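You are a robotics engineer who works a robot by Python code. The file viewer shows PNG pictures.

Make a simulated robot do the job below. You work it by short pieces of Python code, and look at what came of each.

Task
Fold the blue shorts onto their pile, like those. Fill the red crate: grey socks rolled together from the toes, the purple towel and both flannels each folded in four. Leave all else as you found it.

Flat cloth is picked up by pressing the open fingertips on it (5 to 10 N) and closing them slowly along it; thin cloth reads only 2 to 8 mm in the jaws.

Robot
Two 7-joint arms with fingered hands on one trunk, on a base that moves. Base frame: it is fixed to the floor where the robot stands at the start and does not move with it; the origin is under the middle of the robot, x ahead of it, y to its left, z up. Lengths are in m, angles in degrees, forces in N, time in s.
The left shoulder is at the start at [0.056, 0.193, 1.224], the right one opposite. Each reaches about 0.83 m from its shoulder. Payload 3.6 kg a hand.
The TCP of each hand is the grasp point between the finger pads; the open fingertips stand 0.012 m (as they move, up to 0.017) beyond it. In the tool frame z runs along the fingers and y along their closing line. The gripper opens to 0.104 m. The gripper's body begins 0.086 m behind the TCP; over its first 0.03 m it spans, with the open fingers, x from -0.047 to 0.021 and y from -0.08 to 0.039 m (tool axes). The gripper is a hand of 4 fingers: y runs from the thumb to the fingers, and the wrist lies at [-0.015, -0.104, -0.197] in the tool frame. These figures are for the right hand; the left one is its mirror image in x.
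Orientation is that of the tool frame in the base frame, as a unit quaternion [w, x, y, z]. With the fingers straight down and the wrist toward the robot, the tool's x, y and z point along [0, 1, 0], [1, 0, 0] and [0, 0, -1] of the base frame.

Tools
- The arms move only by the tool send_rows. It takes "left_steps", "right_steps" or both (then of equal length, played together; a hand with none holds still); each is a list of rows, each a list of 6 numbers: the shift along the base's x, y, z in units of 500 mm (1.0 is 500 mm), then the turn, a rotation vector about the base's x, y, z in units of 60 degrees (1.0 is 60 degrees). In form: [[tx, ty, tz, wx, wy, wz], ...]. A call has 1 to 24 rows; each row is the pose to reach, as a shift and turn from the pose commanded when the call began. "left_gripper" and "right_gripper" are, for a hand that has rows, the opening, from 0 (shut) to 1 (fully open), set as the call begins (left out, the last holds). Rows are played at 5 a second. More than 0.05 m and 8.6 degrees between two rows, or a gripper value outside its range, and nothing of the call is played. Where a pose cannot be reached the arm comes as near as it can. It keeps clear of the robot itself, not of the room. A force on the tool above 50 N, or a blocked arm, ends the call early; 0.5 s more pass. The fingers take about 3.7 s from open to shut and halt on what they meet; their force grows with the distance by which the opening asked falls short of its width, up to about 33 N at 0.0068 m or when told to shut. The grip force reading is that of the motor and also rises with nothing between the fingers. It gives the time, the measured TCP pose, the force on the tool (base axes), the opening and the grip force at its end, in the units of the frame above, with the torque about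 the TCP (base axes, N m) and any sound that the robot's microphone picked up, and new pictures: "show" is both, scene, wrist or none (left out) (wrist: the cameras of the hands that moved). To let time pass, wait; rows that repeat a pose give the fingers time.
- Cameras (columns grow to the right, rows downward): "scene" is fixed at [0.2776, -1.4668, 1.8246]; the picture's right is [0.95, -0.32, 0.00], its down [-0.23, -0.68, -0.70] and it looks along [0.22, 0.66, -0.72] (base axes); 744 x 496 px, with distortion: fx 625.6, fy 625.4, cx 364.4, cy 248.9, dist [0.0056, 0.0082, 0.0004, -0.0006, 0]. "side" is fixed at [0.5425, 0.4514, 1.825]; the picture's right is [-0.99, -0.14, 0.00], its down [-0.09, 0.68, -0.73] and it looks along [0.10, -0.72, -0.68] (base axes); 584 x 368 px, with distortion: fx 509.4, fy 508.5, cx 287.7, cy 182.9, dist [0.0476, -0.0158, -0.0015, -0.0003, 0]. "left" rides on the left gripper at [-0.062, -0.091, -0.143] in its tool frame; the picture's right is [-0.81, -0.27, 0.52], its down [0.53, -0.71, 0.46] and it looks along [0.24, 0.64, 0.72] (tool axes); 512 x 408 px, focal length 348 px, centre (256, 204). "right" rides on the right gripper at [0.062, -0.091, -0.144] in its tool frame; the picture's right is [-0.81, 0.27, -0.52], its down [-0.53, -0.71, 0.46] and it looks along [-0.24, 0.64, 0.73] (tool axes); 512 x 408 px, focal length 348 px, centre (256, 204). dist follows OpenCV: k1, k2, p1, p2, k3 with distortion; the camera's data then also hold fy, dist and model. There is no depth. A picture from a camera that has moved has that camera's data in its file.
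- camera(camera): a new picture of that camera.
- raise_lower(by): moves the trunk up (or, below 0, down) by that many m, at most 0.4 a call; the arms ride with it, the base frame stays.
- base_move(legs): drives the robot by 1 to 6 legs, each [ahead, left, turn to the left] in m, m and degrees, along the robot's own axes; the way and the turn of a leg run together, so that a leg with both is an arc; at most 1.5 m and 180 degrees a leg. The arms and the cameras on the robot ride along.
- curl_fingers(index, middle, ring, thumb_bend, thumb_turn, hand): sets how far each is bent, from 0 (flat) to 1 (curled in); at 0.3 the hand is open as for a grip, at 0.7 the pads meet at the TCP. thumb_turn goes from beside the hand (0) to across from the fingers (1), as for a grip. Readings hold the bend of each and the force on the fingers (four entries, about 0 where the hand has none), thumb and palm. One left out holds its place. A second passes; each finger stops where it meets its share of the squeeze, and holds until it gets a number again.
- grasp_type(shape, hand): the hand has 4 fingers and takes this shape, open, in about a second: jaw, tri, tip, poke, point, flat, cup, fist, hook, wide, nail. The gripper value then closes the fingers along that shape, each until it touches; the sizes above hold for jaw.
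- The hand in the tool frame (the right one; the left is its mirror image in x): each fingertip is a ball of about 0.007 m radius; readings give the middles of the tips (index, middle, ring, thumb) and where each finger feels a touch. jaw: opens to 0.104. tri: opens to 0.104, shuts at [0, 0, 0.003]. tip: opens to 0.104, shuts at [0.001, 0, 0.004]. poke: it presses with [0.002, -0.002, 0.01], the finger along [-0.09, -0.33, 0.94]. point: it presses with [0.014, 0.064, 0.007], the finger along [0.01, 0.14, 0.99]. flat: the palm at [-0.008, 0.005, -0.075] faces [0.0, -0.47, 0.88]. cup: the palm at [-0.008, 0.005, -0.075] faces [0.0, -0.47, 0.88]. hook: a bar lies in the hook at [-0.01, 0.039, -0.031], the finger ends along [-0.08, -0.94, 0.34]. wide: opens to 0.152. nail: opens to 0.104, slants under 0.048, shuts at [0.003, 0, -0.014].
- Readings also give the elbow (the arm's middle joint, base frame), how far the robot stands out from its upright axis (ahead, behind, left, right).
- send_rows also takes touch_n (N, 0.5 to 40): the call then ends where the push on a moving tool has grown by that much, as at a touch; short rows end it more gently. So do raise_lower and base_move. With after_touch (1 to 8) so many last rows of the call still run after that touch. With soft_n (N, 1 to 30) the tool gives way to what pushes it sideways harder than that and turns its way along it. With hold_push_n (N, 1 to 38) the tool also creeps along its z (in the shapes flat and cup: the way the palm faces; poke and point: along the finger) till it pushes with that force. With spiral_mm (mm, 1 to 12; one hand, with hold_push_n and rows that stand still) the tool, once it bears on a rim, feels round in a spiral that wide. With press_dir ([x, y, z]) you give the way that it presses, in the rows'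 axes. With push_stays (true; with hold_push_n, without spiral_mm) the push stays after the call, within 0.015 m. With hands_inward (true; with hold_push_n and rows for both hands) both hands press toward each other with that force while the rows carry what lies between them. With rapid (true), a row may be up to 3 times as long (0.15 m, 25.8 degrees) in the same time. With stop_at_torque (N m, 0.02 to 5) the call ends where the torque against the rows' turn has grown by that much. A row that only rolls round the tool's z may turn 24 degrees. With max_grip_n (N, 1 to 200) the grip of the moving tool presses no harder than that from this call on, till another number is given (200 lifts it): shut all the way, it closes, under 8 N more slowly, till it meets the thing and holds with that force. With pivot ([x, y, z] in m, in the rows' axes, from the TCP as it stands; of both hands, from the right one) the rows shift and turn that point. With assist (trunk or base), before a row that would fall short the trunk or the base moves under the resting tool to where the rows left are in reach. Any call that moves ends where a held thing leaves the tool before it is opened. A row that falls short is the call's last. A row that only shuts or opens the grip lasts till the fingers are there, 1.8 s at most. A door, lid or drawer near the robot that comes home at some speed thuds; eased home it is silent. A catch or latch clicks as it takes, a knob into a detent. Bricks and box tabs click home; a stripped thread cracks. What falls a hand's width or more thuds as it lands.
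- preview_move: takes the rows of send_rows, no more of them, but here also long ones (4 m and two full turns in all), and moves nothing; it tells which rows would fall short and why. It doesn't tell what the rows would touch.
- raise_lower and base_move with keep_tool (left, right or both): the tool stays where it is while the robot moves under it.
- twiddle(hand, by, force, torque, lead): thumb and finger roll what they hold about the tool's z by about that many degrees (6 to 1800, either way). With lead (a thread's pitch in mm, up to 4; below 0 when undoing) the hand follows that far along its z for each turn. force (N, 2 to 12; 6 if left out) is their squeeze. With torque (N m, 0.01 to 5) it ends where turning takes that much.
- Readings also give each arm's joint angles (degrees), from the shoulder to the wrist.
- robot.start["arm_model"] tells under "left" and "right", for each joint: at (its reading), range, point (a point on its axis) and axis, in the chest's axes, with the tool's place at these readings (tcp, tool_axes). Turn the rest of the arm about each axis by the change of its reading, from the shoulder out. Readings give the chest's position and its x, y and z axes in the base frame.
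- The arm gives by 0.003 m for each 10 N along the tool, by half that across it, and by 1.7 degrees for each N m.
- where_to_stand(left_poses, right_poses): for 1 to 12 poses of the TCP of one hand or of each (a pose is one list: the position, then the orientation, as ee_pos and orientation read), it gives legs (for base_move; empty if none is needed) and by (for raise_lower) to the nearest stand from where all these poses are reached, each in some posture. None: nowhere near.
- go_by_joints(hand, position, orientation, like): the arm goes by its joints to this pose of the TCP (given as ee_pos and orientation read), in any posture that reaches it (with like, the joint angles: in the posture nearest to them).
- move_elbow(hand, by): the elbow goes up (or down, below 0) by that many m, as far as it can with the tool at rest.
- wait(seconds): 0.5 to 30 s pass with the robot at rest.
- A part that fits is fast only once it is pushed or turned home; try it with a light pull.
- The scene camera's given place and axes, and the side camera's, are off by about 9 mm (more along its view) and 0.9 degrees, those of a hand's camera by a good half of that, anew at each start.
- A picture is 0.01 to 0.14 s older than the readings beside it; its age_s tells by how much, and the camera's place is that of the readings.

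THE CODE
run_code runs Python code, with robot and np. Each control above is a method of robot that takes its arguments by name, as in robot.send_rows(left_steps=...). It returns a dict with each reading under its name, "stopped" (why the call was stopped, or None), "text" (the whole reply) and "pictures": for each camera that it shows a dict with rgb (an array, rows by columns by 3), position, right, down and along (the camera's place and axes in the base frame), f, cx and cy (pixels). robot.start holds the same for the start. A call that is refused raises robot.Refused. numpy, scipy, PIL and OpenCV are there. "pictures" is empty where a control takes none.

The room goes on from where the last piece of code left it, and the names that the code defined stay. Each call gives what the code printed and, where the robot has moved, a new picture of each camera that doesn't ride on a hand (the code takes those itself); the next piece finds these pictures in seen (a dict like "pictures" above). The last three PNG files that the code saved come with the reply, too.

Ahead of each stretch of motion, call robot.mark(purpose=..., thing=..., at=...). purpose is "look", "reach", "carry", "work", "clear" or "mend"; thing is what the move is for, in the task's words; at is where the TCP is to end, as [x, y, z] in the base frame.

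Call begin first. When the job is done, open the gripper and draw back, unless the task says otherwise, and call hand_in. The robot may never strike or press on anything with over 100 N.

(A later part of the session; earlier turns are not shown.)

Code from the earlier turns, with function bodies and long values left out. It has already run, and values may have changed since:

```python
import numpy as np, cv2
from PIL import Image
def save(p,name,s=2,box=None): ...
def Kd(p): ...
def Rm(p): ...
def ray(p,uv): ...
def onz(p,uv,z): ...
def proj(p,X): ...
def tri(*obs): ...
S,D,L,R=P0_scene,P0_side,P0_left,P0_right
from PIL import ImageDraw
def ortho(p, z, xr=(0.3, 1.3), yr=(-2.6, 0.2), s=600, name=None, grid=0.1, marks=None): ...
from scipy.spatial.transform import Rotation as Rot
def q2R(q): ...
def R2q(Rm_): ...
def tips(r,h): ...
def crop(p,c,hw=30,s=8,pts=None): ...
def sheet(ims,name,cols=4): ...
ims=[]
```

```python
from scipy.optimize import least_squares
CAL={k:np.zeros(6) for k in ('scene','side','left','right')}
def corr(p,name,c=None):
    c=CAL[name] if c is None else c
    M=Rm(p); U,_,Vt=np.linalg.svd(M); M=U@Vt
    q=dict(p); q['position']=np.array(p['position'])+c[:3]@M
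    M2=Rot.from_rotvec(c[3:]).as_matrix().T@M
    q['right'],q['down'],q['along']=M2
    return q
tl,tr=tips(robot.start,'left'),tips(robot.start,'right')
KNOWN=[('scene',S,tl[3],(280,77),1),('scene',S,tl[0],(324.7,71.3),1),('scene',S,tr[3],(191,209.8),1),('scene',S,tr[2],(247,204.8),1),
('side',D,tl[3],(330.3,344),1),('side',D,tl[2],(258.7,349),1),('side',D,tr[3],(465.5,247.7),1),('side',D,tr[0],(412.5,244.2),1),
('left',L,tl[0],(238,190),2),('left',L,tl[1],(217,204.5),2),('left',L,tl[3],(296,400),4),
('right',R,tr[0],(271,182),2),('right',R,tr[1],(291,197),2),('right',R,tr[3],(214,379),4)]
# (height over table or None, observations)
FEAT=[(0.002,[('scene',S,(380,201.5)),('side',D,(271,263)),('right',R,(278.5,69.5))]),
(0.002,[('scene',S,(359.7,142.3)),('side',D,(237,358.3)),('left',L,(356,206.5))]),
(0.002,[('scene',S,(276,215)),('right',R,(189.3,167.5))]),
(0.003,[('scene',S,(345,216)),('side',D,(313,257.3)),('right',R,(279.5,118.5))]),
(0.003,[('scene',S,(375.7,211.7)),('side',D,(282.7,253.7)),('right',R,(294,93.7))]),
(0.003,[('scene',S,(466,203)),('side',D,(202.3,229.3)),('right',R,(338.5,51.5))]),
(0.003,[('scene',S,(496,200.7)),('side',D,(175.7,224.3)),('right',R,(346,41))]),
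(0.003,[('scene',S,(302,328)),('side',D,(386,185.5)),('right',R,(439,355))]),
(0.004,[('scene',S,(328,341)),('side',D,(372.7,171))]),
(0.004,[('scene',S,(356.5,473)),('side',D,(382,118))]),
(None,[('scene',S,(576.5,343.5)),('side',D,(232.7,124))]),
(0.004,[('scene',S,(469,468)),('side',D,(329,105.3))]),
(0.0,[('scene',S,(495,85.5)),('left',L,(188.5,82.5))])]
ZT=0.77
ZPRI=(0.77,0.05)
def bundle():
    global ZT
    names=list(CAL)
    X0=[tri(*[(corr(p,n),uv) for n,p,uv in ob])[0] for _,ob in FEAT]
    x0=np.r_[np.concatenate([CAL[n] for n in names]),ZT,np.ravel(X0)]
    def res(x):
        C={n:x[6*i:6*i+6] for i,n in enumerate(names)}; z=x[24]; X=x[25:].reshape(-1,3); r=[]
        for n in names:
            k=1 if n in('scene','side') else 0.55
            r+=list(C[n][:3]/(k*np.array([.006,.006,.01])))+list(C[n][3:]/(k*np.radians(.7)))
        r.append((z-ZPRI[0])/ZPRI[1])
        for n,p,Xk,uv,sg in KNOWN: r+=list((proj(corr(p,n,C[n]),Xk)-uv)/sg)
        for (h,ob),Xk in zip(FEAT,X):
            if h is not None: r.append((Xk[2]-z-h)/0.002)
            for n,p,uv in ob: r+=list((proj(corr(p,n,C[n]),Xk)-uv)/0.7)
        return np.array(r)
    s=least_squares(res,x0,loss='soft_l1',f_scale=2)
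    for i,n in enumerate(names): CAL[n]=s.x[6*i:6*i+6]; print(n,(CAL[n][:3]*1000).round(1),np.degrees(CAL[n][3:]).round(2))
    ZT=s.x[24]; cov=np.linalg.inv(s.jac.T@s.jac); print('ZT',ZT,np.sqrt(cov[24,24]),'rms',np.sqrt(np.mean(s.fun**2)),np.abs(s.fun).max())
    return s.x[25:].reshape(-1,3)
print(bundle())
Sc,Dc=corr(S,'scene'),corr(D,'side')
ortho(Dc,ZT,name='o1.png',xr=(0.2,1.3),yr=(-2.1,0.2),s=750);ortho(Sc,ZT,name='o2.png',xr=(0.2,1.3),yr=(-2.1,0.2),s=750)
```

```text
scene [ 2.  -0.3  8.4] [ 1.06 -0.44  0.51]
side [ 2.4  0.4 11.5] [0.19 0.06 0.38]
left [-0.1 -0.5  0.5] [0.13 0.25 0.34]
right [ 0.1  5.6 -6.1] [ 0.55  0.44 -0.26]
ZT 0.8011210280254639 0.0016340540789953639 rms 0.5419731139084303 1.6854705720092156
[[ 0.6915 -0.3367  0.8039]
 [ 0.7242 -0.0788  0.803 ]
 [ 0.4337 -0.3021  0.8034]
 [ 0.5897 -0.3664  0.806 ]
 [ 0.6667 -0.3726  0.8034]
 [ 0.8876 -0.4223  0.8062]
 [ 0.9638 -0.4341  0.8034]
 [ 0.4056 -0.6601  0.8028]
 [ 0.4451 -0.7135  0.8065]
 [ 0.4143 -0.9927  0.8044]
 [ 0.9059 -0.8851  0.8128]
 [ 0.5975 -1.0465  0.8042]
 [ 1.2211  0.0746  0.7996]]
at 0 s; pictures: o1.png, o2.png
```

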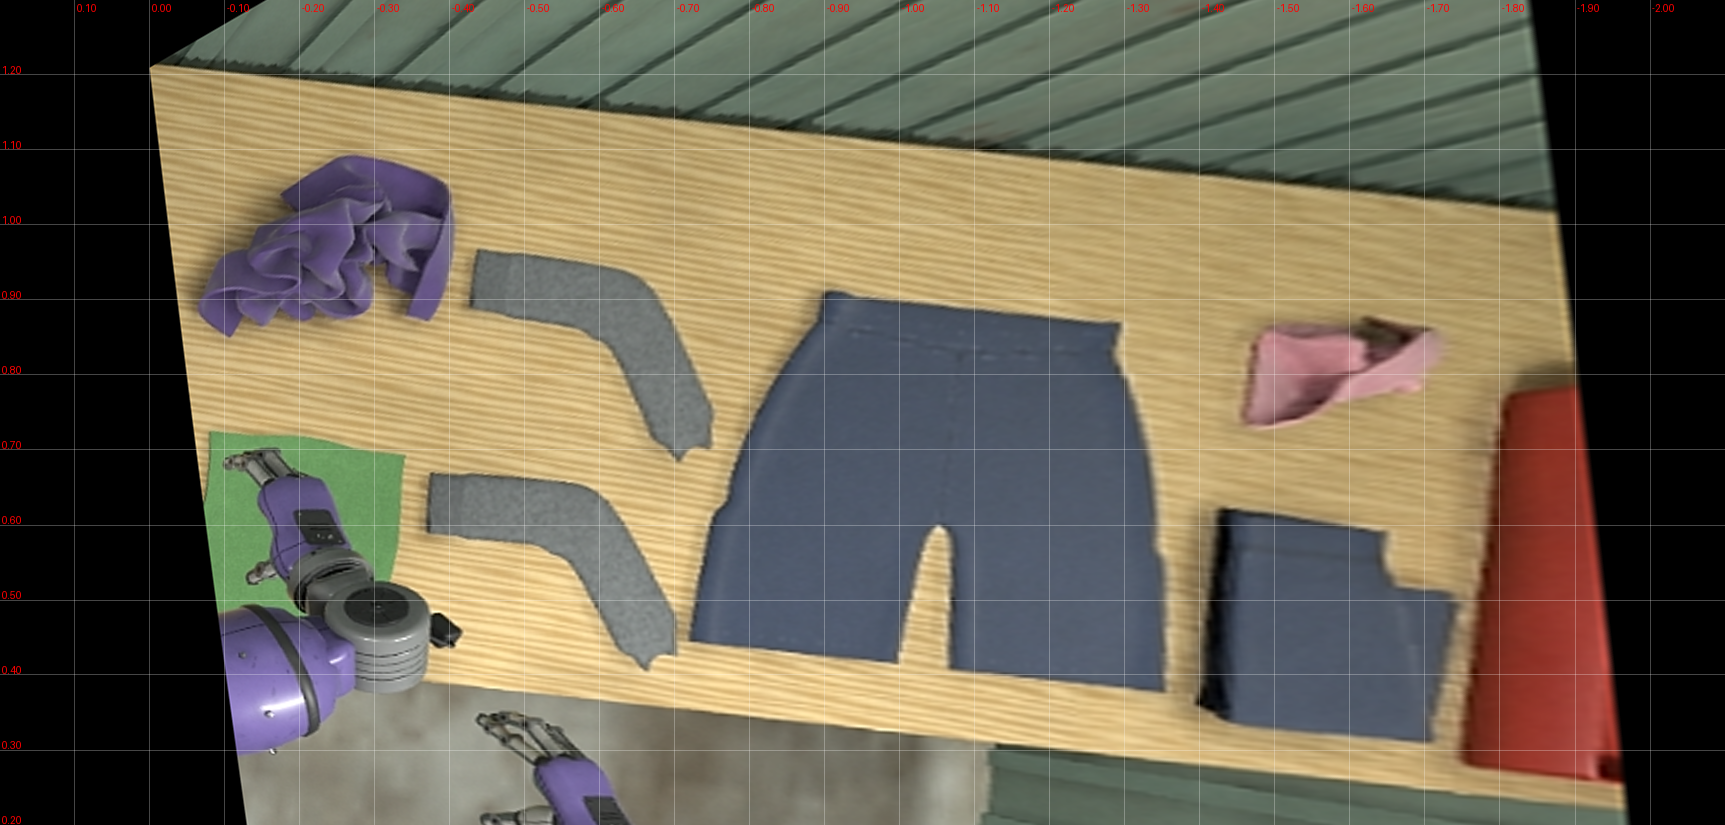

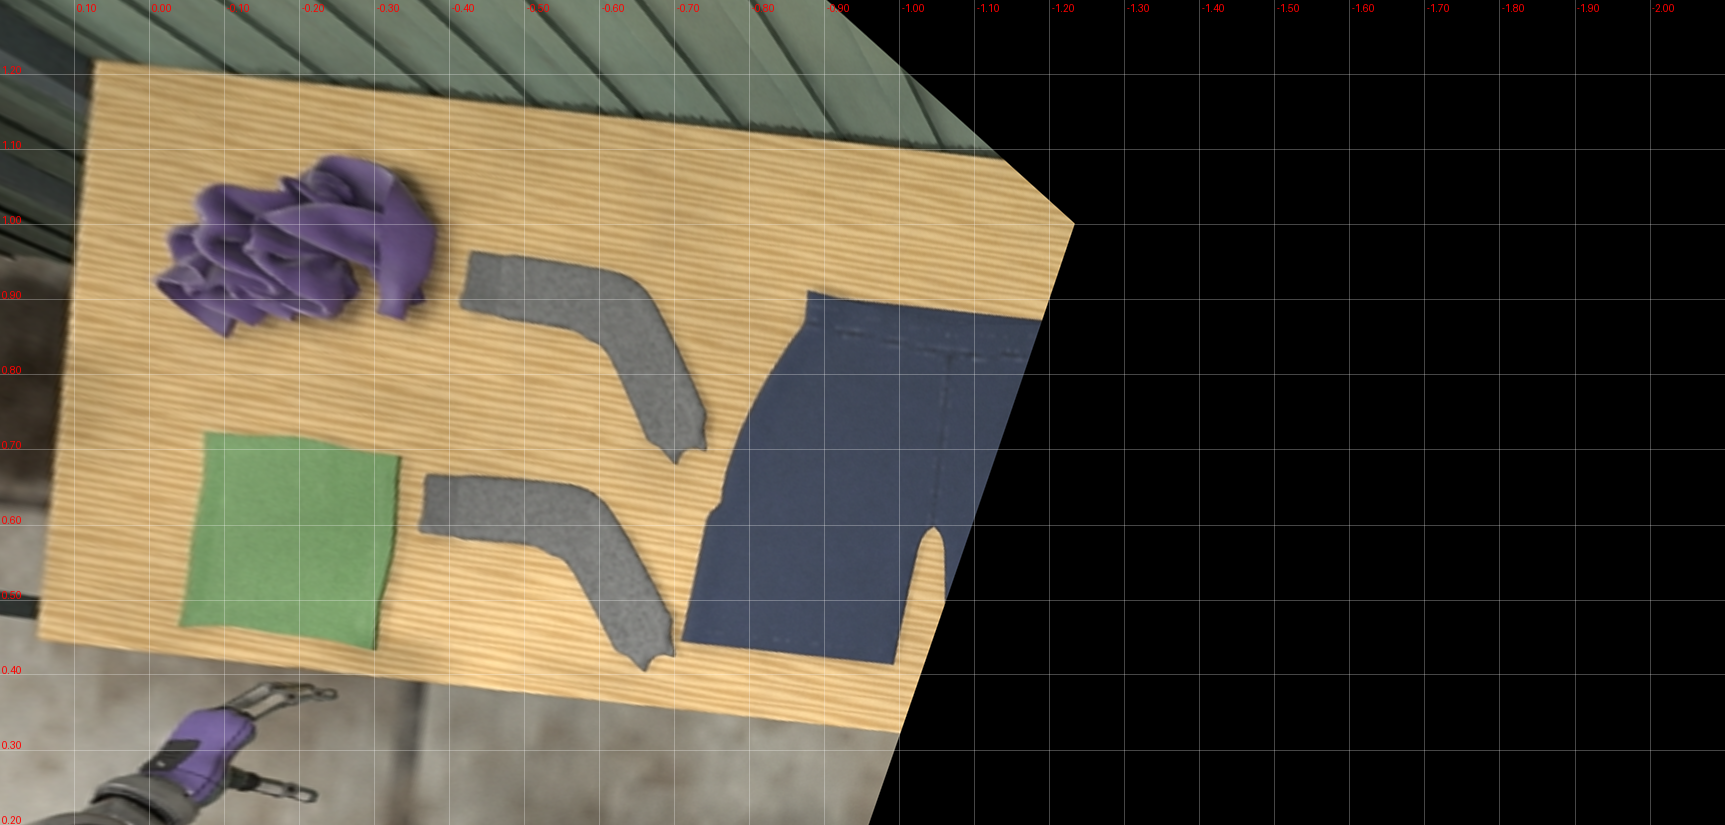

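```python
TH=np.radians(-6.15); RT=Rot.from_euler('z',TH).as_matrix()
def W(p): return np.array(p,float)@RT.T      # table frame -> base frame
def T(p): return np.array(p,float)@RT        # base -> table frame
R0=np.array([[0,1,0],[1,0,0],[0,0,-1.]]).T
def ori(yaw=0,pitch=0,roll=0):
    # table frame; yaw: direction thumb->fingers from +u; pitch>0: fingers point forward (along tool y); roll about tool y heading
    return Rot.from_euler('z',yaw,degrees=True).as_matrix()@Rot.from_euler('x',roll,degrees=True).as_matrix()@Rot.from_euler('y',-pitch,degrees=True).as_matrix()@R0
def pose(p,Ro): return [float(a) for a in W(p)]+R2q(RT@Ro)
def orthoT(p,z,ur,vr,s=800,name=None,grid=0.05,marks=None):
    Wd=int((vr[1]-vr[0])*s);H=int((ur[1]-ur[0])*s)
    Y,X=np.meshgrid(vr[1]-(np.arange(Wd)+.5)/s,ur[1]-(np.arange(H)+.5)/s)
    u=proj(p,W(np.c_[X.ravel(),Y.ravel(),np.full(X.size,z)])).astype(np.float32)
    im=cv2.remap(p['rgb'],u[:,0].reshape(H,Wd),u[:,1].reshape(H,Wd),cv2.INTER_CUBIC)
    I=Image.fromarray(im);d=ImageDraw.Draw(I,'RGBA')
    if grid:
      for x in np.arange(np.ceil(ur[0]/grid-1e-6)*grid,ur[1],grid):
        v=(ur[1]-x)*s; d.line([(0,v),(Wd,v)],fill=(255,255,255,60)); d.text((2,v-11),'%.2f'%x,fill=(255,0,0,255))
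      for y in np.arange(np.ceil(vr[0]/grid-1e-6)*grid,vr[1],grid):
        v=(vr[1]-y)*s; d.line([(v,0),(v,H)],fill=(255,255,255,60)); d.text((v+2,2),'%.2f'%y,fill=(255,0,0,255))
    for m in (marks if marks is not None else []):
        a,b=(vr[1]-m[1])*s,(ur[1]-m[0])*s; d.ellipse([a-3,b-3,a+3,b+3],outline=(255,0,0,255))
    if name: I.save(name)
    return I
for x in (0.65,0.7,0.75,0.8,0.85,0.9,1.0):
    r=robot.where_to_stand(left_poses=[[x,0.2,0.81]+R2q(R0)])
    print(x,r['text'])
orthoT(Dc,ZT+.004,(0.35,1.25),(-1.9,-0.55),1200,'o1.png')
```

```text
0.65 legs: []
by: -0.1
0.7 legs: [[0.075, 0.0, 0.0]]
by: -0.1
0.75 legs: [[0.075, 0.0, 0.0]]
by: -0.2
0.8 legs: [[0.15, 0.0, 0.0]]
by: -0.1
0.85 legs: [[0.225, -0.075, 0.0]]
by: -0.1
0.9 legs: [[0.225, -0.075, 0.0]]
by: -0.2
1.0 legs: [[0.3, -0.15, 0.0], [0.0, 0.0, -30.0]]
by: -0.2
at 0 s; pictures: scene, side, o1.png
```

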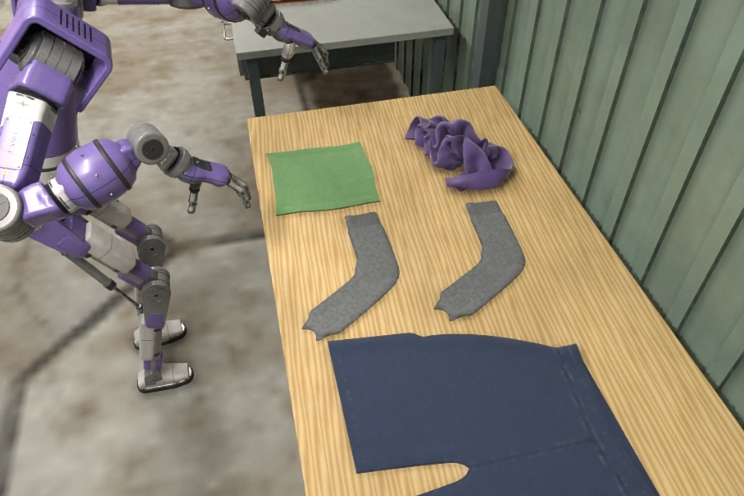

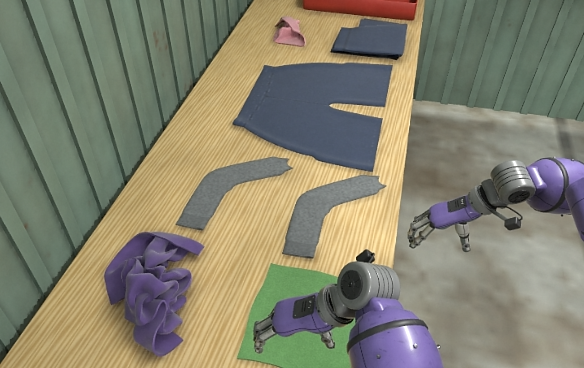

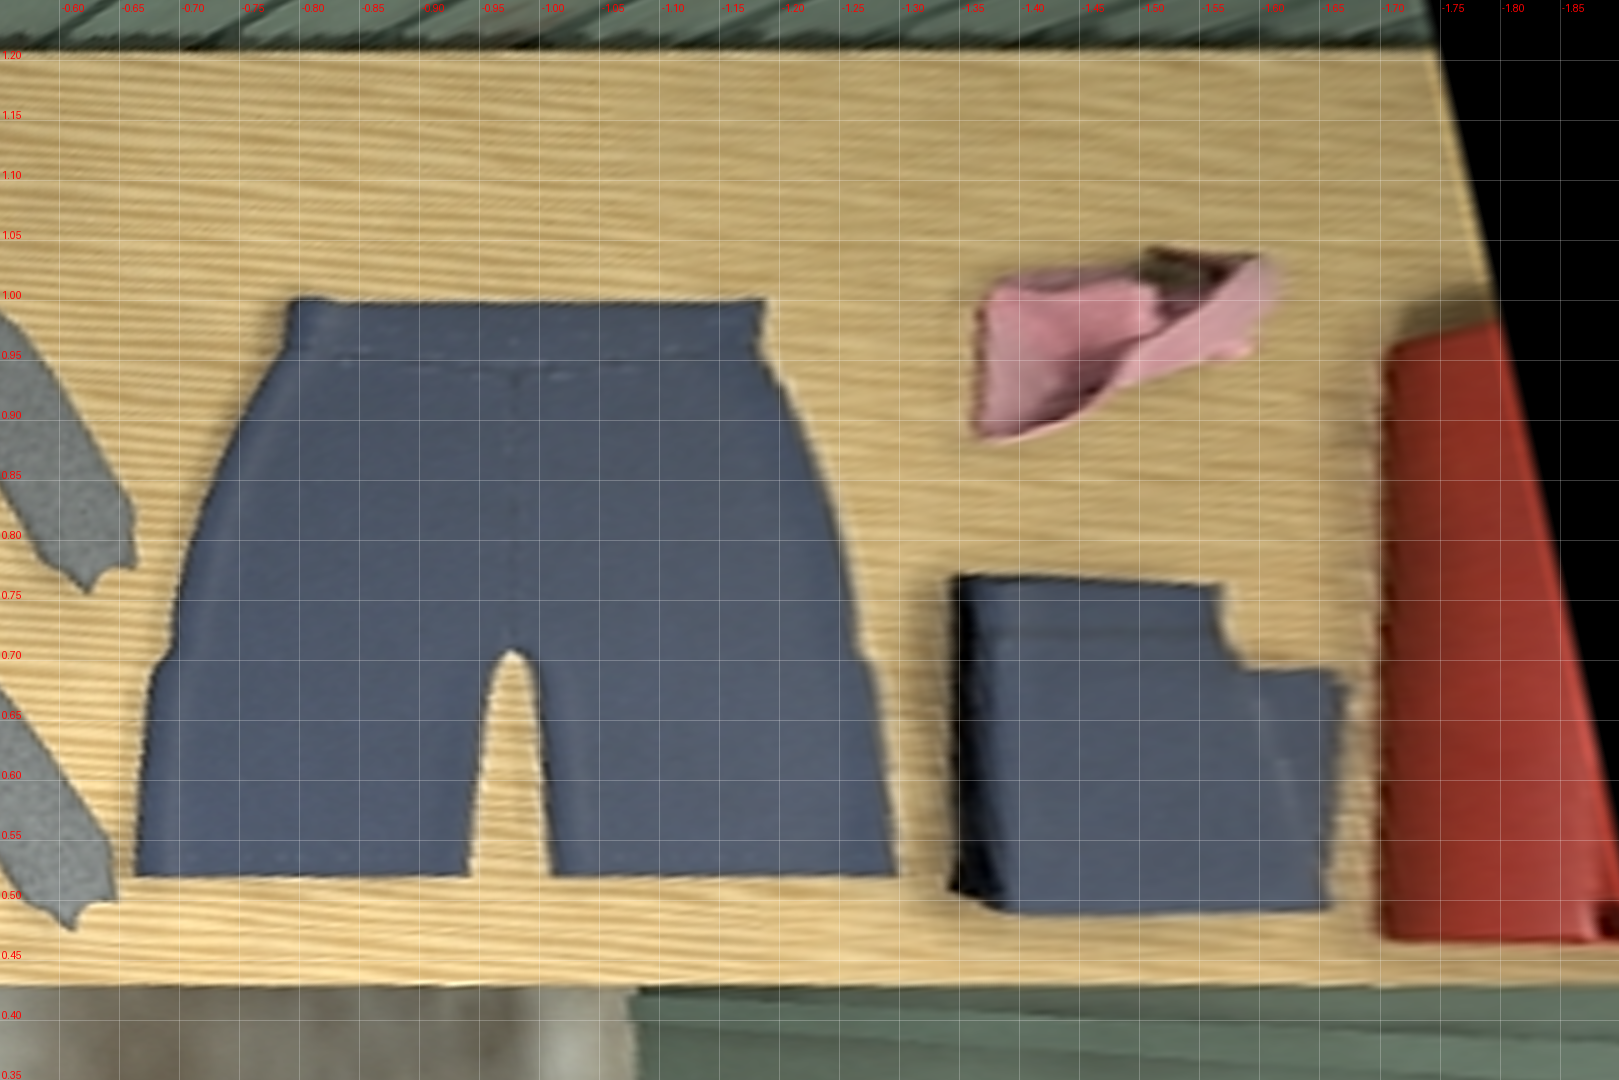

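```python
def ony(p,uv,y):
    v=ray(p,uv)[0];o=p['position'];return o+v*(y-o[1])/v[1]
print('toe R',onz(Sc,(193,376),0.02),'heel',onz(Sc,(138,386),0.02),'toe L',onz(Sc,(186,330),0.02))
for n,uv in (('knee',(169,292)),('knee top',(167,272)),('thigh',(125,225)),('thigh2',(150,262)),('belly',(78,150)),('chest',(111,60)),('chest low',(84,108))): print(n,ony(Sc,uv,-0.11),ony(Sc,uv,0.0))
print('wall',T(onz(Dc,(420,100),0)),T(onz(Dc,(583,120),0)))
AM=robot.start['arm_model']
def fk(h,q):
    m=AM[h]; Rr=np.eye(3); t=np.zeros(3); pts=[];ax=[]
    for i in range(7):
        a=np.array(m['axis'][i]);a=a/np.linalg.norm(a);p=np.array(m['point'][i])
        pts.append(Rr@p+t);ax.append(Rr@a)
        Ri=Rot.from_rotvec(a*np.radians(q[i]-m['at'][i])).as_matrix()
        t=Rr@(p-Ri@p)+t; Rr=Rr@Ri
    return Rr@np.array(m['tcp'])+t, Rr@np.array(m['tool_axes']).T, np.array(pts),np.array(ax)
def chest_of(r): return np.array(r['chest position']),np.array(r['chest axes']).T
def ik(h,p,Ro,chest,q0,margin=4,it=60):
    cp,cR=chest; p=cR.T@(np.array(p)-cp); Ro=cR.T@Ro
    rg=np.array(AM[h]['range']);lo=rg[:,0]+margin;hi=rg[:,1]-margin
    q=np.clip(np.array(q0,float),lo,hi)
    for k in range(it):
        P,Rr,pts,ax=fk(h,q)
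        e=np.r_[p-P,0.3*Rot.from_matrix(Ro@Rr.T).as_rotvec()]
        if np.linalg.norm(e)<3e-4: break
        J=np.r_[np.cross(ax,P-pts).T,0.3*ax.T]
        free=np.ones(7)
        for _ in range(3):
            Jf=J*free; dq=np.degrees(Jf.T@np.linalg.solve(Jf@Jf.T+4e-4*np.eye(6),e))
            bad=((q<=lo+1e-6)&(dq<0))|((q>=hi-1e-6)&(dq>0))
            if not bad.any(): break
            free[bad]=0
        dq*=min(1,15/max(1e-9,np.abs(dq).max())); q=np.clip(q+dq,lo,hi)
    return q,np.linalg.norm(e[:3]),np.degrees(np.linalg.norm(e[3:])/0.3),cR@pts[3]+cp
st=robot.start
for h in('left','right'):
    P,Rr,pts,_=fk(h,st[h+'_joint angles']);cp,cR=chest_of(st);print(cR@P+cp,R2q(cR@Rr),cR@pts[3]+cp,cR@pts[5]+cp,cR@pts[6]+cp)
for dx in (0.05,0.1,0.15,0.2):
  r=robot.preview_move(left_steps=[[dx/.5,0.22/.5,-0.2/.5,0,0,0]]); print(0.591+dx,r['text'])
```

```text
toe R [ 0.098  -0.1213  0.02  ] heel [-0.0821 -0.1003  0.02  ] toe L [0.1007 0.0861 0.02  ]
knee [ 0.1128 -0.11    0.4336] [0.0991 0.     0.3209]
knee top [ 0.1258 -0.11    0.5154] [0.1131 0.     0.4093]
thigh [ 0.0641 -0.11    0.717 ] [0.0464 0.     0.6273]
thigh2 [ 0.0913 -0.11    0.5684] [0.0758 0.     0.4667]
belly [ 0.026  -0.11    0.9651] [0.0052 0.     0.8956]
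chest [ 0.158 -0.11   1.168] [0.148 0.    1.115]
chest low [ 0.0715 -0.11    1.0678] [0.0544 0.     1.0067]
wall [ 0.3322 -2.3319  0.    ] [-0.6075 -2.3285  0.    ]
[ 0.5914 -0.0198  1.0101] [0.0003220144906521006, 0.7062993980206889, 0.7079126370032973, -0.0008689265320313983] [0.357  0.249  1.1575] [ 0.487  -0.0047  1.2074] [ 0.5202 -0.0047  1.1635]
[ 0.3029 -0.3511  0.9189] [0.0006962865709541797, 0.7065486830107534, 0.707664069675891, 0.00019547515642529475] [-0.0802 -0.4237  1.0623] [ 0.1983 -0.3661  1.1159] [ 0.2314 -0.366   1.0721]
0.641 every row is in reach
left fingertips at the last pose, as now bent (base frame): [[0.699, 0.194, 0.807], [0.7, 0.211, 0.806], [0.701, 0.228, 0.81], [0.582, 0.2, 0.808]]
0.691 every row is in reach
left fingertips at the last pose, as now bent (base frame): [[0.749, 0.194, 0.807], [0.75, 0.211, 0.806], [0.751, 0.228, 0.81], [0.632, 0.2, 0.808]]
0.741 left hand would fall short: row 1 (row 1: the arm is stretched; short by 0.027 m and 0.0 degrees; the last pose is in reach with the trunk moved by -0.15 m; with assist the robot looks for a place from which the rows are in reach)
left fingertips at the last pose, as now bent (base frame): [[0.799, 0.194, 0.807], [0.8, 0.211, 0.806], [0.801, 0.228, 0.81], [0.682, 0.2, 0.808]]
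0.7909999999999999 left hand would fall short: row 1 (row 1: the arm is stretched; short by 0.093 m and 0.0 degrees; the last pose is in reach with the trunk moved by -0.15 m; with assist the robot looks for a place from which the rows are in reach)
left fingertips at the last pose, as now bent (base frame): [[0.849, 0.194, 0.807], [0.85, 0.211, 0.806], [0.851, 0.228, 0.81], [0.732, 0.2, 0.808]]
at 0 s; pictures: scene, side
```

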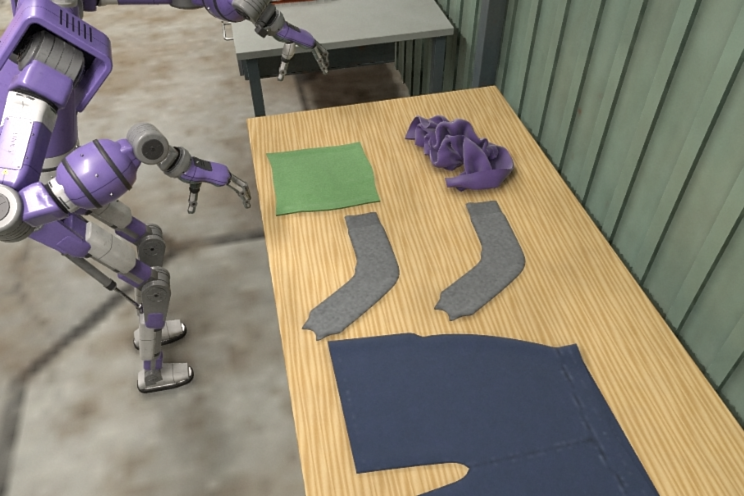

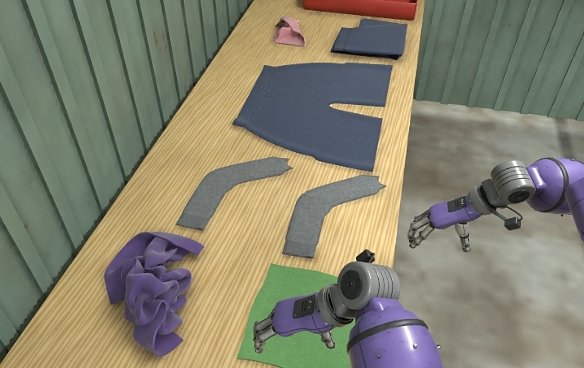

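```python
import re
for z in (0.81,0.95,1.1):
  for x in (0.74,0.77,0.8,0.82,0.84,0.86,0.88,0.9):
    r=robot.preview_move(left_steps=[[(x-0.5912)/.5,0.22/.5,(z-1.0104)/.5,0,0,0]]); print(z,x,r['text'].split('\n')[0][40:230])
print(r.keys())
```

```text
0.81 0.74 : the arm is stretched; short by 0.025 m and 0.0 degrees; the last pose is in reach with the trunk moved by -0.15 m; with assist the robot looks for a place from which the rows are in reach)
0.81 0.77 : the arm is stretched; short by 0.064 m and 0.0 degrees; the last pose is in reach with the trunk moved by -0.1 m; with assist the robot looks for a place from which the rows are in reach)
0.81 0.8 : the arm is stretched; short by 0.103 m and 0.0 degrees; the last pose is in reach with the trunk moved by -0.2 m; with assist the robot looks for a place from which the rows are in reach)
0.81 0.82 : the arm is stretched; short by 0.128 m and 0.0 degrees; the last pose is in reach with the trunk moved by -0.3 m; with assist the robot looks for a place from which the rows are in reach)
0.81 0.84 : the arm is stretched; short by 0.15 m and 0.0 degrees; no clear posture reaches the last pose from here; it does with the base 0.1 m ahead and 0.0 to the left and the trunk moved by -0.15;
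0.81 0.86 : the arm is stretched; short by 0.172 m and 0.0 degrees; no clear posture reaches the last pose from here; it does with the base 0.1 m ahead and 0.0 to the left and the trunk moved by -0.3;
0.81 0.88 : the arm is stretched; short by 0.193 m and 0.0 degrees; no clear posture reaches the last pose from here; it does with the base 0.1 m ahead and 0.0 to the left and the trunk moved by -0.3;
0.81 0.9 : the arm is stretched; short by 0.215 m and 0.0 degrees; no clear posture reaches the last pose from here; it does with the base 0.2 m ahead and 0.0 to the left and the trunk moved by -0.15
0.95 0.74 
0.95 0.77 : the arm is stretched; short by 0.017 m and 0.0 degrees; the last pose is in reach with the trunk moved by -0.05 m; with assist the robot looks for a place from which the rows are in reach)
0.95 0.8 : the arm is stretched; short by 0.06 m and 0.0 degrees; no clear posture reaches the last pose from here; it does with the base 0.1 m ahead and 0.0 to the left; with assist the robot looks 
0.95 0.82 : the arm is stretched; short by 0.086 m and 0.0 degrees; no clear posture reaches the last pose from here; it does with the base 0.1 m ahead and 0.0 to the left and the trunk moved by -0.15
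0.95 0.84 : the arm is stretched; short by 0.11 m and 0.0 degrees; no clear posture reaches the last pose from here; it does with the base 0.1 m ahead and 0.0 to the left and the trunk moved by -0.15;
0.95 0.86 : the arm is stretched; short by 0.133 m and 0.0 degrees; no clear posture reaches the last pose from here; it does with the base 0.2 m ahead and 0.0 to the left; with assist the robot looks
0.95 0.88 : the arm is stretched; short by 0.157 m and 0.0 degrees; no clear posture reaches the last pose from here; it does with the base 0.2 m ahead and 0.0 to the left; with assist the robot looks
0.95 0.9 : the arm is stretched; short by 0.179 m and 0.0 degrees; no clear posture reaches the last pose from here; it does with the base 0.2 m ahead and 0.0 to the left; with assist the robot looks
1.1 0.74 
1.1 0.77 : the arm is stretched; short by 0.017 m and 0.0 degrees; no clear posture reaches the last pose from here; it does with the base 0.1 m ahead and 0.0 to the left; it does with the tool turne
1.1 0.8 : the arm is stretched; short by 0.06 m and 0.0 degrees; no clear posture reaches the last pose from here; it does with the base 0.1 m ahead and 0.0 to the left; it does with the tool turned
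1.1 0.82 : the arm is stretched; short by 0.086 m and 0.0 degrees; no clear posture reaches the last pose from here; it does with the base 0.2 m ahead and 0.0 to the left; with assist the robot looks
1.1 0.84 : the arm is stretched; short by 0.111 m and 0.0 degrees; no clear posture reaches the last pose from here; it does with the base 0.2 m ahead and 0.0 to the left; with assist the robot looks
1.1 0.86 : the arm is stretched; short by 0.134 m and 0.0 degrees; no clear posture reaches the last pose from here; it does with the base 0.2 m ahead and 0.0 to the left; with assist the robot looks
1.1 0.88 : the arm is stretched; short by 0.157 m and 0.0 degrees; no clear posture reaches the last pose from here; it does with the base 0.2 m ahead and 0.0 to the left; with assist the robot looks
1.1 0.9 : the arm is stretched; short by 0.18 m and 0.0 degrees; no clear posture reaches the last pose from here; it does with the base 0.2 m ahead and 0.0 to the left; with assist the robot looks 
dict_keys(['stopped', 'text', 'left hand would fall short', 'left fingertips at the last pose, as now bent (base frame)', 'pictures'])
at 0 s; pictures: scene, side
```

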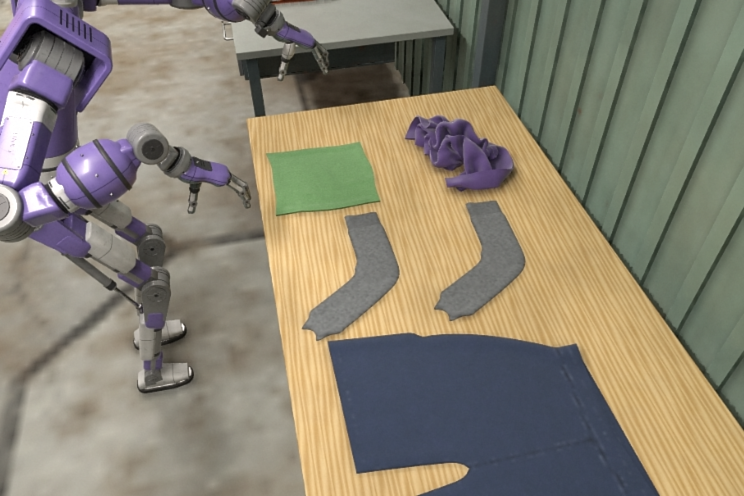

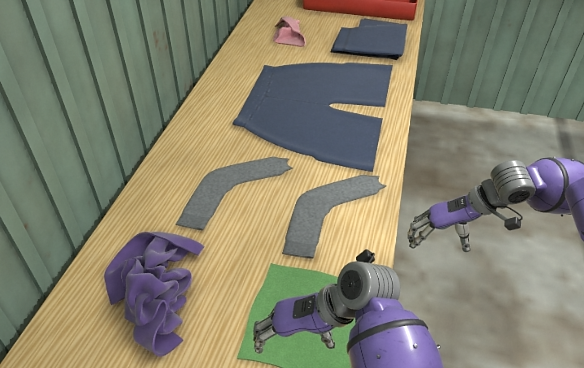

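```python
def chest_at(ub,vb,hd,dz=-0.12):
    k=-dz/0.15
    Rb=Rot.from_euler('z',hd,degrees=True).as_matrix()
    return np.array([ub,vb,0])+Rb@np.array([0.0376+0.045*k,0,1.232+dz]), Rb@Rot.from_euler('y',22.8+10*k,degrees=True).as_matrix()
def wrist(h,p,Ro): return np.array(p)+Ro@np.array([-0.015 if h=='right' else 0.015,-0.104,-0.197])
def shoulder(h,ch): return ch[0]+ch[1]@np.array([0.02,0.1926 if h=='left' else -0.1926,0])
def info(h,p,Ro,ch,q0=None):
    best=None
    seeds=[q0] if q0 is not None else [AM['left']['at'] if h=='left' else AM['right']['at'],[40,30,-30 if h=='left' else 30,90,0,-50,0],[60,40,-60 if h=='left' else 60,70,40 if h=='left' else -40,-60,0]]
    for s_ in seeds:
        q,e,a,el=ik(h,p,Ro,ch,s_)
        if best is None or e+a*.005<best[1]+best[2]*.005-1e-3: best=(q,e,a,el)
    w=wrist(h,p,Ro)
    return 'd=%.3f e=%.3f a=%.1f'%(np.linalg.norm(w-shoulder(h,ch)),best[1],best[2])+' wrist in chest '+str((ch[1].T@(w-ch[0])).round(2))+' q '+str(best[0].round(0))+' elbow '+str(best[3].round(2))
for hd,v0,v1 in ((30,-1.1,-1.55),(40,-1.15,-1.6),(45,-1.2,-1.65)):
    print('heading',hd)
    ch=chest_at(0.25,v0,hd)
    print(' R',info('right',(0.955,-0.815,0.812),ori(80),ch)); print(' L',info('left',(0.56,-0.695,0.812),ori(85),ch))
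    ch=chest_at(0.25,v1,hd)
    print(' R',info('right',(0.955,-1.16,0.83),ori(90,20),ch)); print(' L',info('left',(0.56,-1.28,0.83),ori(90,20),ch))
```

```text
heading 30
 R d=0.614 e=0.007 a=1.0 wrist in chest [ 0.59 -0.19  0.23] q [108.   3. -36.  11.  66. -61. -55.] elbow [ 0.69 -1.07  1.05]
 L d=0.330 e=0.000 a=0.0 wrist in chest [0.33 0.12 0.08] q [ 106.   46.  -92.  125.   47. -111.  131.] elbow [ 0.33 -0.6   1.04]
 R d=0.657 e=0.048 a=2.4 wrist in chest [ 0.64 -0.17  0.23] q [101.   2. -36.  21.  84. -53. -68.] elbow [ 0.68 -1.49  1.05]
 L d=0.352 e=0.001 a=0.2 wrist in chest [ 0.27 -0.06  0.01] q [  30.  -19.  -42.  120.  -83. -111.   55.] elbow [ 0.31 -1.43  0.81]
heading 40
 R d=0.607 e=0.003 a=0.4 wrist in chest [ 0.58 -0.27  0.22] q [107.  11. -34.  11.  65. -61. -53.] elbow [ 0.71 -1.07  1.05]
 L d=0.382 e=0.000 a=0.0 wrist in chest [0.37 0.09 0.1 ] q [  95.   36.  -77.  113.   36. -111.  110.] elbow [ 0.28 -0.66  0.99]
 R d=0.652 e=0.045 a=2.3 wrist in chest [ 0.63 -0.25  0.22] q [107.   6. -31.   6.  87. -52. -77.] elbow [ 0.7  -1.52  1.02]
 L d=0.374 e=0.000 a=0.0 wrist in chest [ 0.28 -0.07  0.02] q [ 132.   -2. -123.  115.   73. -111.  167.] elbow [ 0.46 -1.23  1.14]
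heading 45
 R d=0.620 e=0.013 a=1.2 wrist in chest [ 0.59 -0.3   0.23] q [110.  10. -15.   6.  46. -57. -54.] elbow [ 0.7  -1.1   1.04]
 L d=0.422 e=0.000 a=0.0 wrist in chest [0.41 0.08 0.12] q [  93.   32.  -72.  103.   31. -106.   98.] elbow [ 0.26 -0.72  0.98]
 R d=0.665 e=0.052 a=3.3 wrist in chest [ 0.64 -0.28  0.23] q [100.   3.  18.  21.  36. -57. -70.] elbow [ 0.7  -1.53  1.05]
 L d=0.387 e=0.000 a=0.0 wrist in chest [ 0.31 -0.06  0.03] q [ 129.    2. -121.  111.   63. -111.  156.] elbow [ 0.41 -1.24  1.13]
at 0 s; pictures: none, as the robot has not moved
```

```python
ST=dict(robot.start)
def upd(r):
    global ST
    for k,v in r.items():
        if k not in('pictures',): ST[k]=v
    return r
def base_T():
    x,y,h=ST['robot x, y, heading']; p=T([x,y,0]); return p[0],p[1],h-np.degrees(TH)
def leg_to(u,v,hd,frm=None):
    u0,v0,h0=frm or base_T(); dh=np.radians(hd-h0); a=np.radians(h0)+dh/2
    d=np.array([u-u0,v-v0]); k=1 if abs(dh)<1e-4 else (dh/2)/np.sin(dh/2)
    return [float(k*(np.cos(a)*d[0]+np.sin(a)*d[1])),float(k*(-np.sin(a)*d[0]+np.cos(a)*d[1])),float(hd-h0)]
def cur(h): return T(ST[h+'_ee_pos']),RT.T@q2R(ST[h+'_orientation'])
def ypr(Ro):
    e=Rot.from_matrix(Ro@R0.T).as_euler('ZXY',degrees=True); return np.array([e[0],-e[2],e[1]])
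def rep(r=None,hs=('left','right')):
    if r is not None and r.get('stopped'): print('STOPPED:',r['stopped'])
    for h in hs:
        p,Ro=cur(h); print(h,'p',p.round(4),'ypr',ypr(Ro).round(1),'F',ST[h+'_wrist_force'],'w',ST[h+'_grip_width'],'gf',ST[h+'_gripper_force'],'ff',ST[h+'_finger forces'],'q',np.round(ST[h+'_joint angles']).astype(int).tolist(),'elb',T(ST[h+'_elbow']).round(2))
    print('base',np.round(base_T(),3),'t',ST['time'], 'sound' if r is not None and 'sound' in r.get('text','') else '')
PIC={}
def cam(n):
    p=robot.camera(camera=n)['pictures'][n]; PIC[n+'_raw']=p; PIC[n]=corr(p,n); return PIC[n]
robot.mark(purpose='reach',thing='blue shorts',at=[float(a) for a in W([0.32,-1.5,0.92])])
r=upd(robot.base_move(legs=[leg_to(0.02,-1.15,0)])); print(r['text']); rep(r)
save(cam('right'),'right.png',2);save(cam('left'),'left.png',2)
```

```text
time: 10.4
left_ee_pos: [0.4911, -1.2373, 1.0106]
left_orientation: [0.001, 0.739, 0.674, -0.001]
left_wrist_force: [0.4, 0.3, -0.2]
left_torque: [-0.04, 0.05, -0.03]
left_grip_width: 0.1037
left_gripper_force: 0.1
left_shape: jaw
left_bend: [0.3, 0.3, 0.3, 0.3, 0.97]
left_finger forces: [0.0, 0.1, 0.1, 0.0, 0.1, 0.0]
left_fingertips: [[-0.0072, 0.0579, 0.003], [0.0117, 0.0591, 0.0042], [0.0277, 0.0597, -0.0002], [-0.0002, -0.0597, 0.0016]]
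left_joint angles: [98.8, 15.5, -73.8, 87.4, 41.6, -86.7, 66.2]
left_elbow: [0.283, -0.948, 1.158]
right_ee_pos: [0.1736, -1.5401, 0.9189]
right_orientation: [0.001, 0.739, 0.674, 0.0]
right_wrist_force: [-0.2, 0.1, 0.0]
right_torque: [-0.02, -0.04, 0.0]
right_grip_width: 0.1037
right_gripper_force: 0.1
right_shape: jaw
right_bend: [0.3, 0.3, 0.3, 0.3, 0.97]
right_finger forces: [0.0, 0.1, 0.0, 0.1, 0.1, 0.1]
right_fingertips: [[0.0056, 0.058, 0.0023], [-0.0113, 0.0589, 0.0043], [-0.0274, 0.0599, 0.0001], [0.0003, -0.0586, 0.0022]]
right_joint angles: [-23.4, 44.3, 39.1, 142.5, 48.0, -68.2, 17.4]
right_elbow: [-0.214, -1.577, 1.062]
trunk travel left (down, up): [-0.453, 0.083]
robot x, y, heading: [-0.1006, -1.1654, -5.3]
stands out: [0.67, 0.26, 0.32, 0.5]
chest position: [-0.0583, -1.1656, 1.232]
chest axes: [[0.918, -0.0855, -0.3873], [0.0927, 0.9957, -0.0001], [0.3856, -0.0358, 0.922]]
left p [ 0.6208 -1.1776  1.0106] ypr [ 0.9  0.  -0.2] F [0.4, 0.3, -0.2] w 0.1037 gf 0.1 ff [0.0, 0.1, 0.1, 0.0, 0.1, 0.0] q [99, 16, -74, 87, 42, -87, 66] elb [ 0.38 -0.91  1.16]
right p [ 0.3376 -1.5126  0.9189] ypr [ 0.9  0.1 -0.1] F [-0.2, 0.1, 0.0] w 0.1037 gf 0.1 ff [0.0, 0.1, 0.0, 0.1, 0.1, 0.1] q [-23, 44, 39, 142, 48, -68, 17] elb [-0.04 -1.59  1.06]
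base [ 0.025 -1.169  0.85 ] t 10.4
at 10 s; pictures: scene, side, right.png, left.png
```

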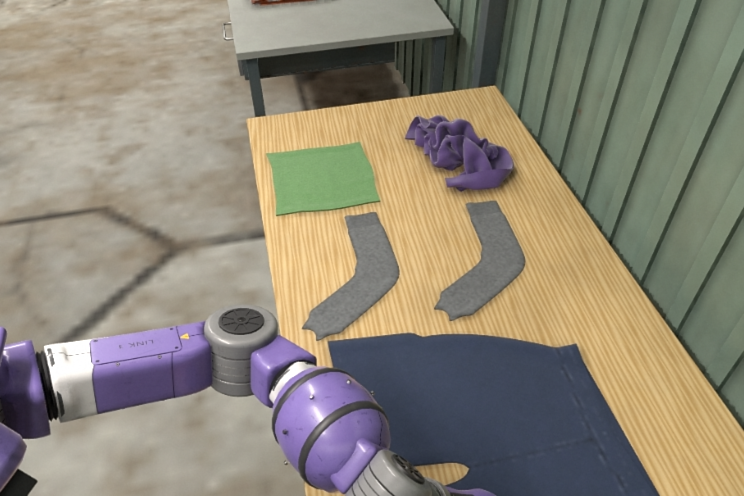

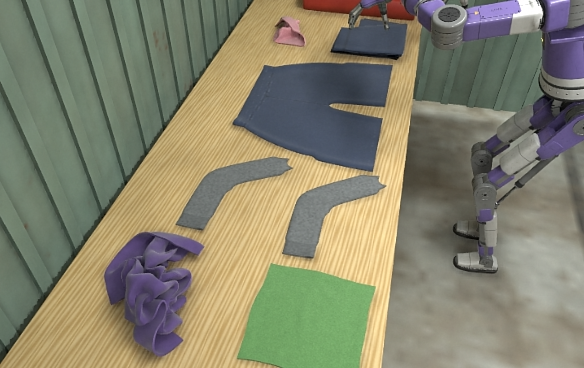

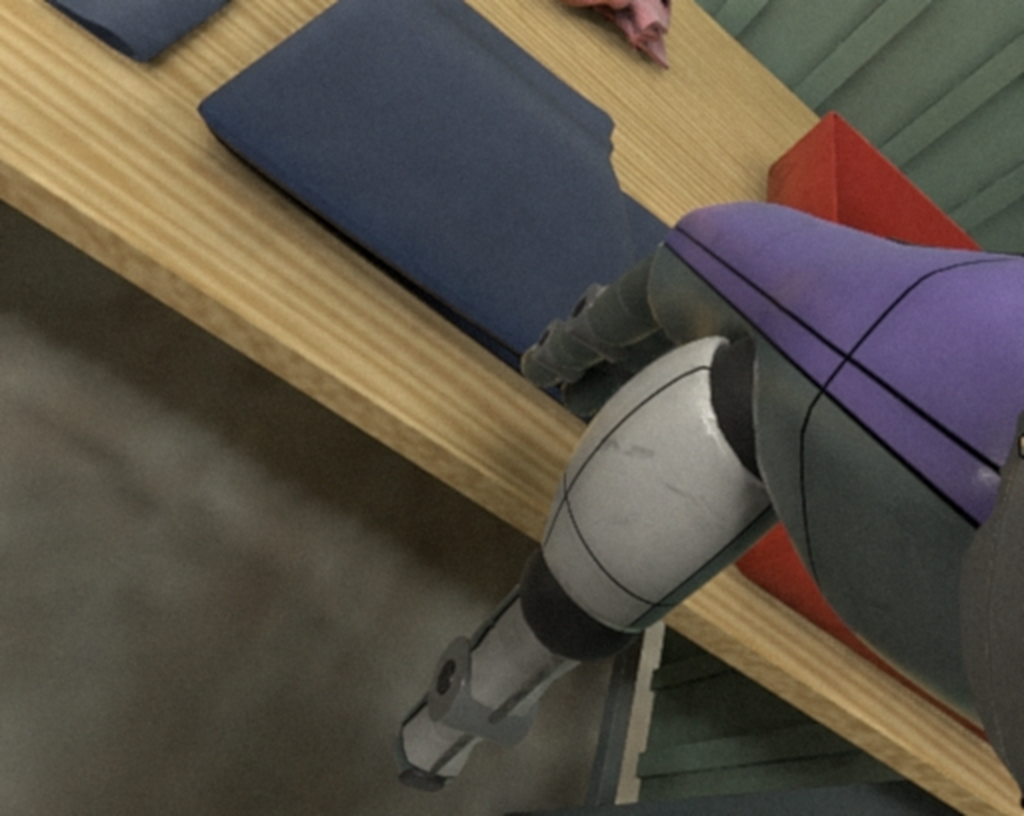

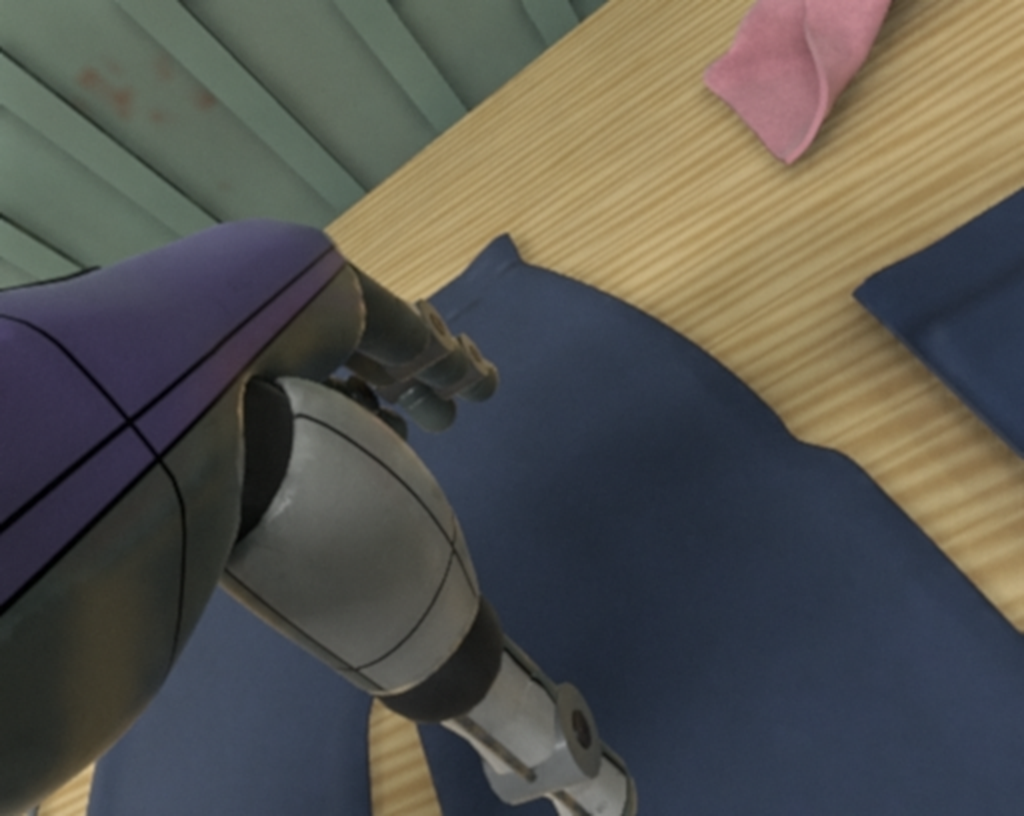

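```python
R1,L1=PIC['right'],PIC['left']; R1r,L1r=PIC['right_raw'],PIC['left_raw']
def tT(*o):
    X,e=tri(*o); return T(X).round(4),[a.tolist() for a in e]
print('pile far-left',tT((Dc,(331,51.3)),(L1,(426,146.5))))
print('pile near-left',tT((Dc,(397,59.3)),(R1,(99,54))))
print('pile waist right',tT((Dc,(341,27)),(R1,(306,60))))
print('pile notch',tT((Dc,(358.5,26.7)),(R1,(310,94))))
print('waist right',tT((Dc,(264,65)),(L1,(254,116))))
print('hem right',tT((Dc,(392,65)),(R1,(73,31))))
print('crotch',tT((Sc,(469,468)),(Dc,(329,105.3)),(L1,(188,349))))
print('pink corner',tT((Dc,(304.5,46)),(L1,(394,82))), tT((Dc,(274,41)),(L1,(352,39))))
print('crate far corner bottom',T(onz(Dc,(303,9),ZT)),T(onz(R1,(384,100),ZT)))
for z in (0.85,0.88,0.9,0.92): print(z,T(onz(R1,(417,56),z)),T(onz(Dc,(416.5,2.7),z)))
print('left leg', [T(onz(R,(0,143),z)).round(2) for z in (0.3,0.5)], 'right end', [T(onz(R1,(300,404),z)).round(2) for z in (0,0.1,0.3)])
a=orthoT(R1,0.82,(0.4,1.1),(-1.85,-1.15),900);b=orthoT(Dc,0.82,(0.4,1.1),(-1.85,-1.15),900);c=orthoT(L1,0.805,(0.4,1.1),(-1.6,-0.9),900)
sheet([a,b,c],'o1.png',3)
im=Image.fromarray(R1r['rgb']).crop((80,0,360,230)).resize((1400,1150),Image.BICUBIC); Image.fromarray(np.clip((np.array(im)/255.)**0.8*500,0,255).astype(np.uint8)).save('pile.png')
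```

```text
pile far-left (array([ 0.7653, -1.3293,  0.8164]), [[-0.2, -0.3], [0.4, 1.2]])
pile near-left (array([ 0.5077, -1.3328,  0.8141]), [[-0.6, -0.8], [-3.5, 2.3]])
pile waist right (array([ 0.7565, -1.518 ,  0.8284]), [[-0.0, -0.0], [-0.0, 0.0]])
pile notch (array([ 0.6863, -1.5435,  0.8261]), [[-0.1, -0.2], [-0.6, 0.3]])
waist right (array([ 0.997 , -1.174 ,  0.8112]), [[-0.0, -0.1], [0.0, 0.1]])
hem right (array([ 0.5223, -1.2982,  0.8063]), [[-0.5, -0.7], [-2.9, 1.8]])
crotch (array([ 0.7048, -0.9744,  0.804 ]), [[-1.1, -1.1], [0.5, 0.2], [0.9, -3.2]])
pink corner (array([ 0.8783, -1.3555,  0.8124]), [[-0.2, -0.3], [0.3, 1.2]]) (array([ 1.0057, -1.3597,  0.8146]), [[0.1, 0.2], [-0.1, -0.6]])
crate far corner bottom [ 0.962  -1.7102  0.8011] [ 0.9034 -1.704   0.8011]
0.85 [ 1.0815 -1.7424  0.85  ] [ 0.4645 -1.7756  0.85  ]
0.88 [ 0.9633 -1.7019  0.88  ] [ 0.4653 -1.7051  0.88  ]
0.9 [ 0.8846 -1.675   0.9   ] [ 0.4659 -1.658   0.9   ]
0.92 [ 0.8058 -1.648   0.92  ] [ 0.4664 -1.611   0.92  ]
left leg [array([0.63, 0.11, 0.3 ]), array([0.53, 0.01, 0.5 ])] right end [array([ 0.58, -2.21,  0.  ]), array([ 0.55, -2.14,  0.1 ]), array([ 0.48, -2.  ,  0.3 ])]
at 10 s; pictures: o1.png, pile.png
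```

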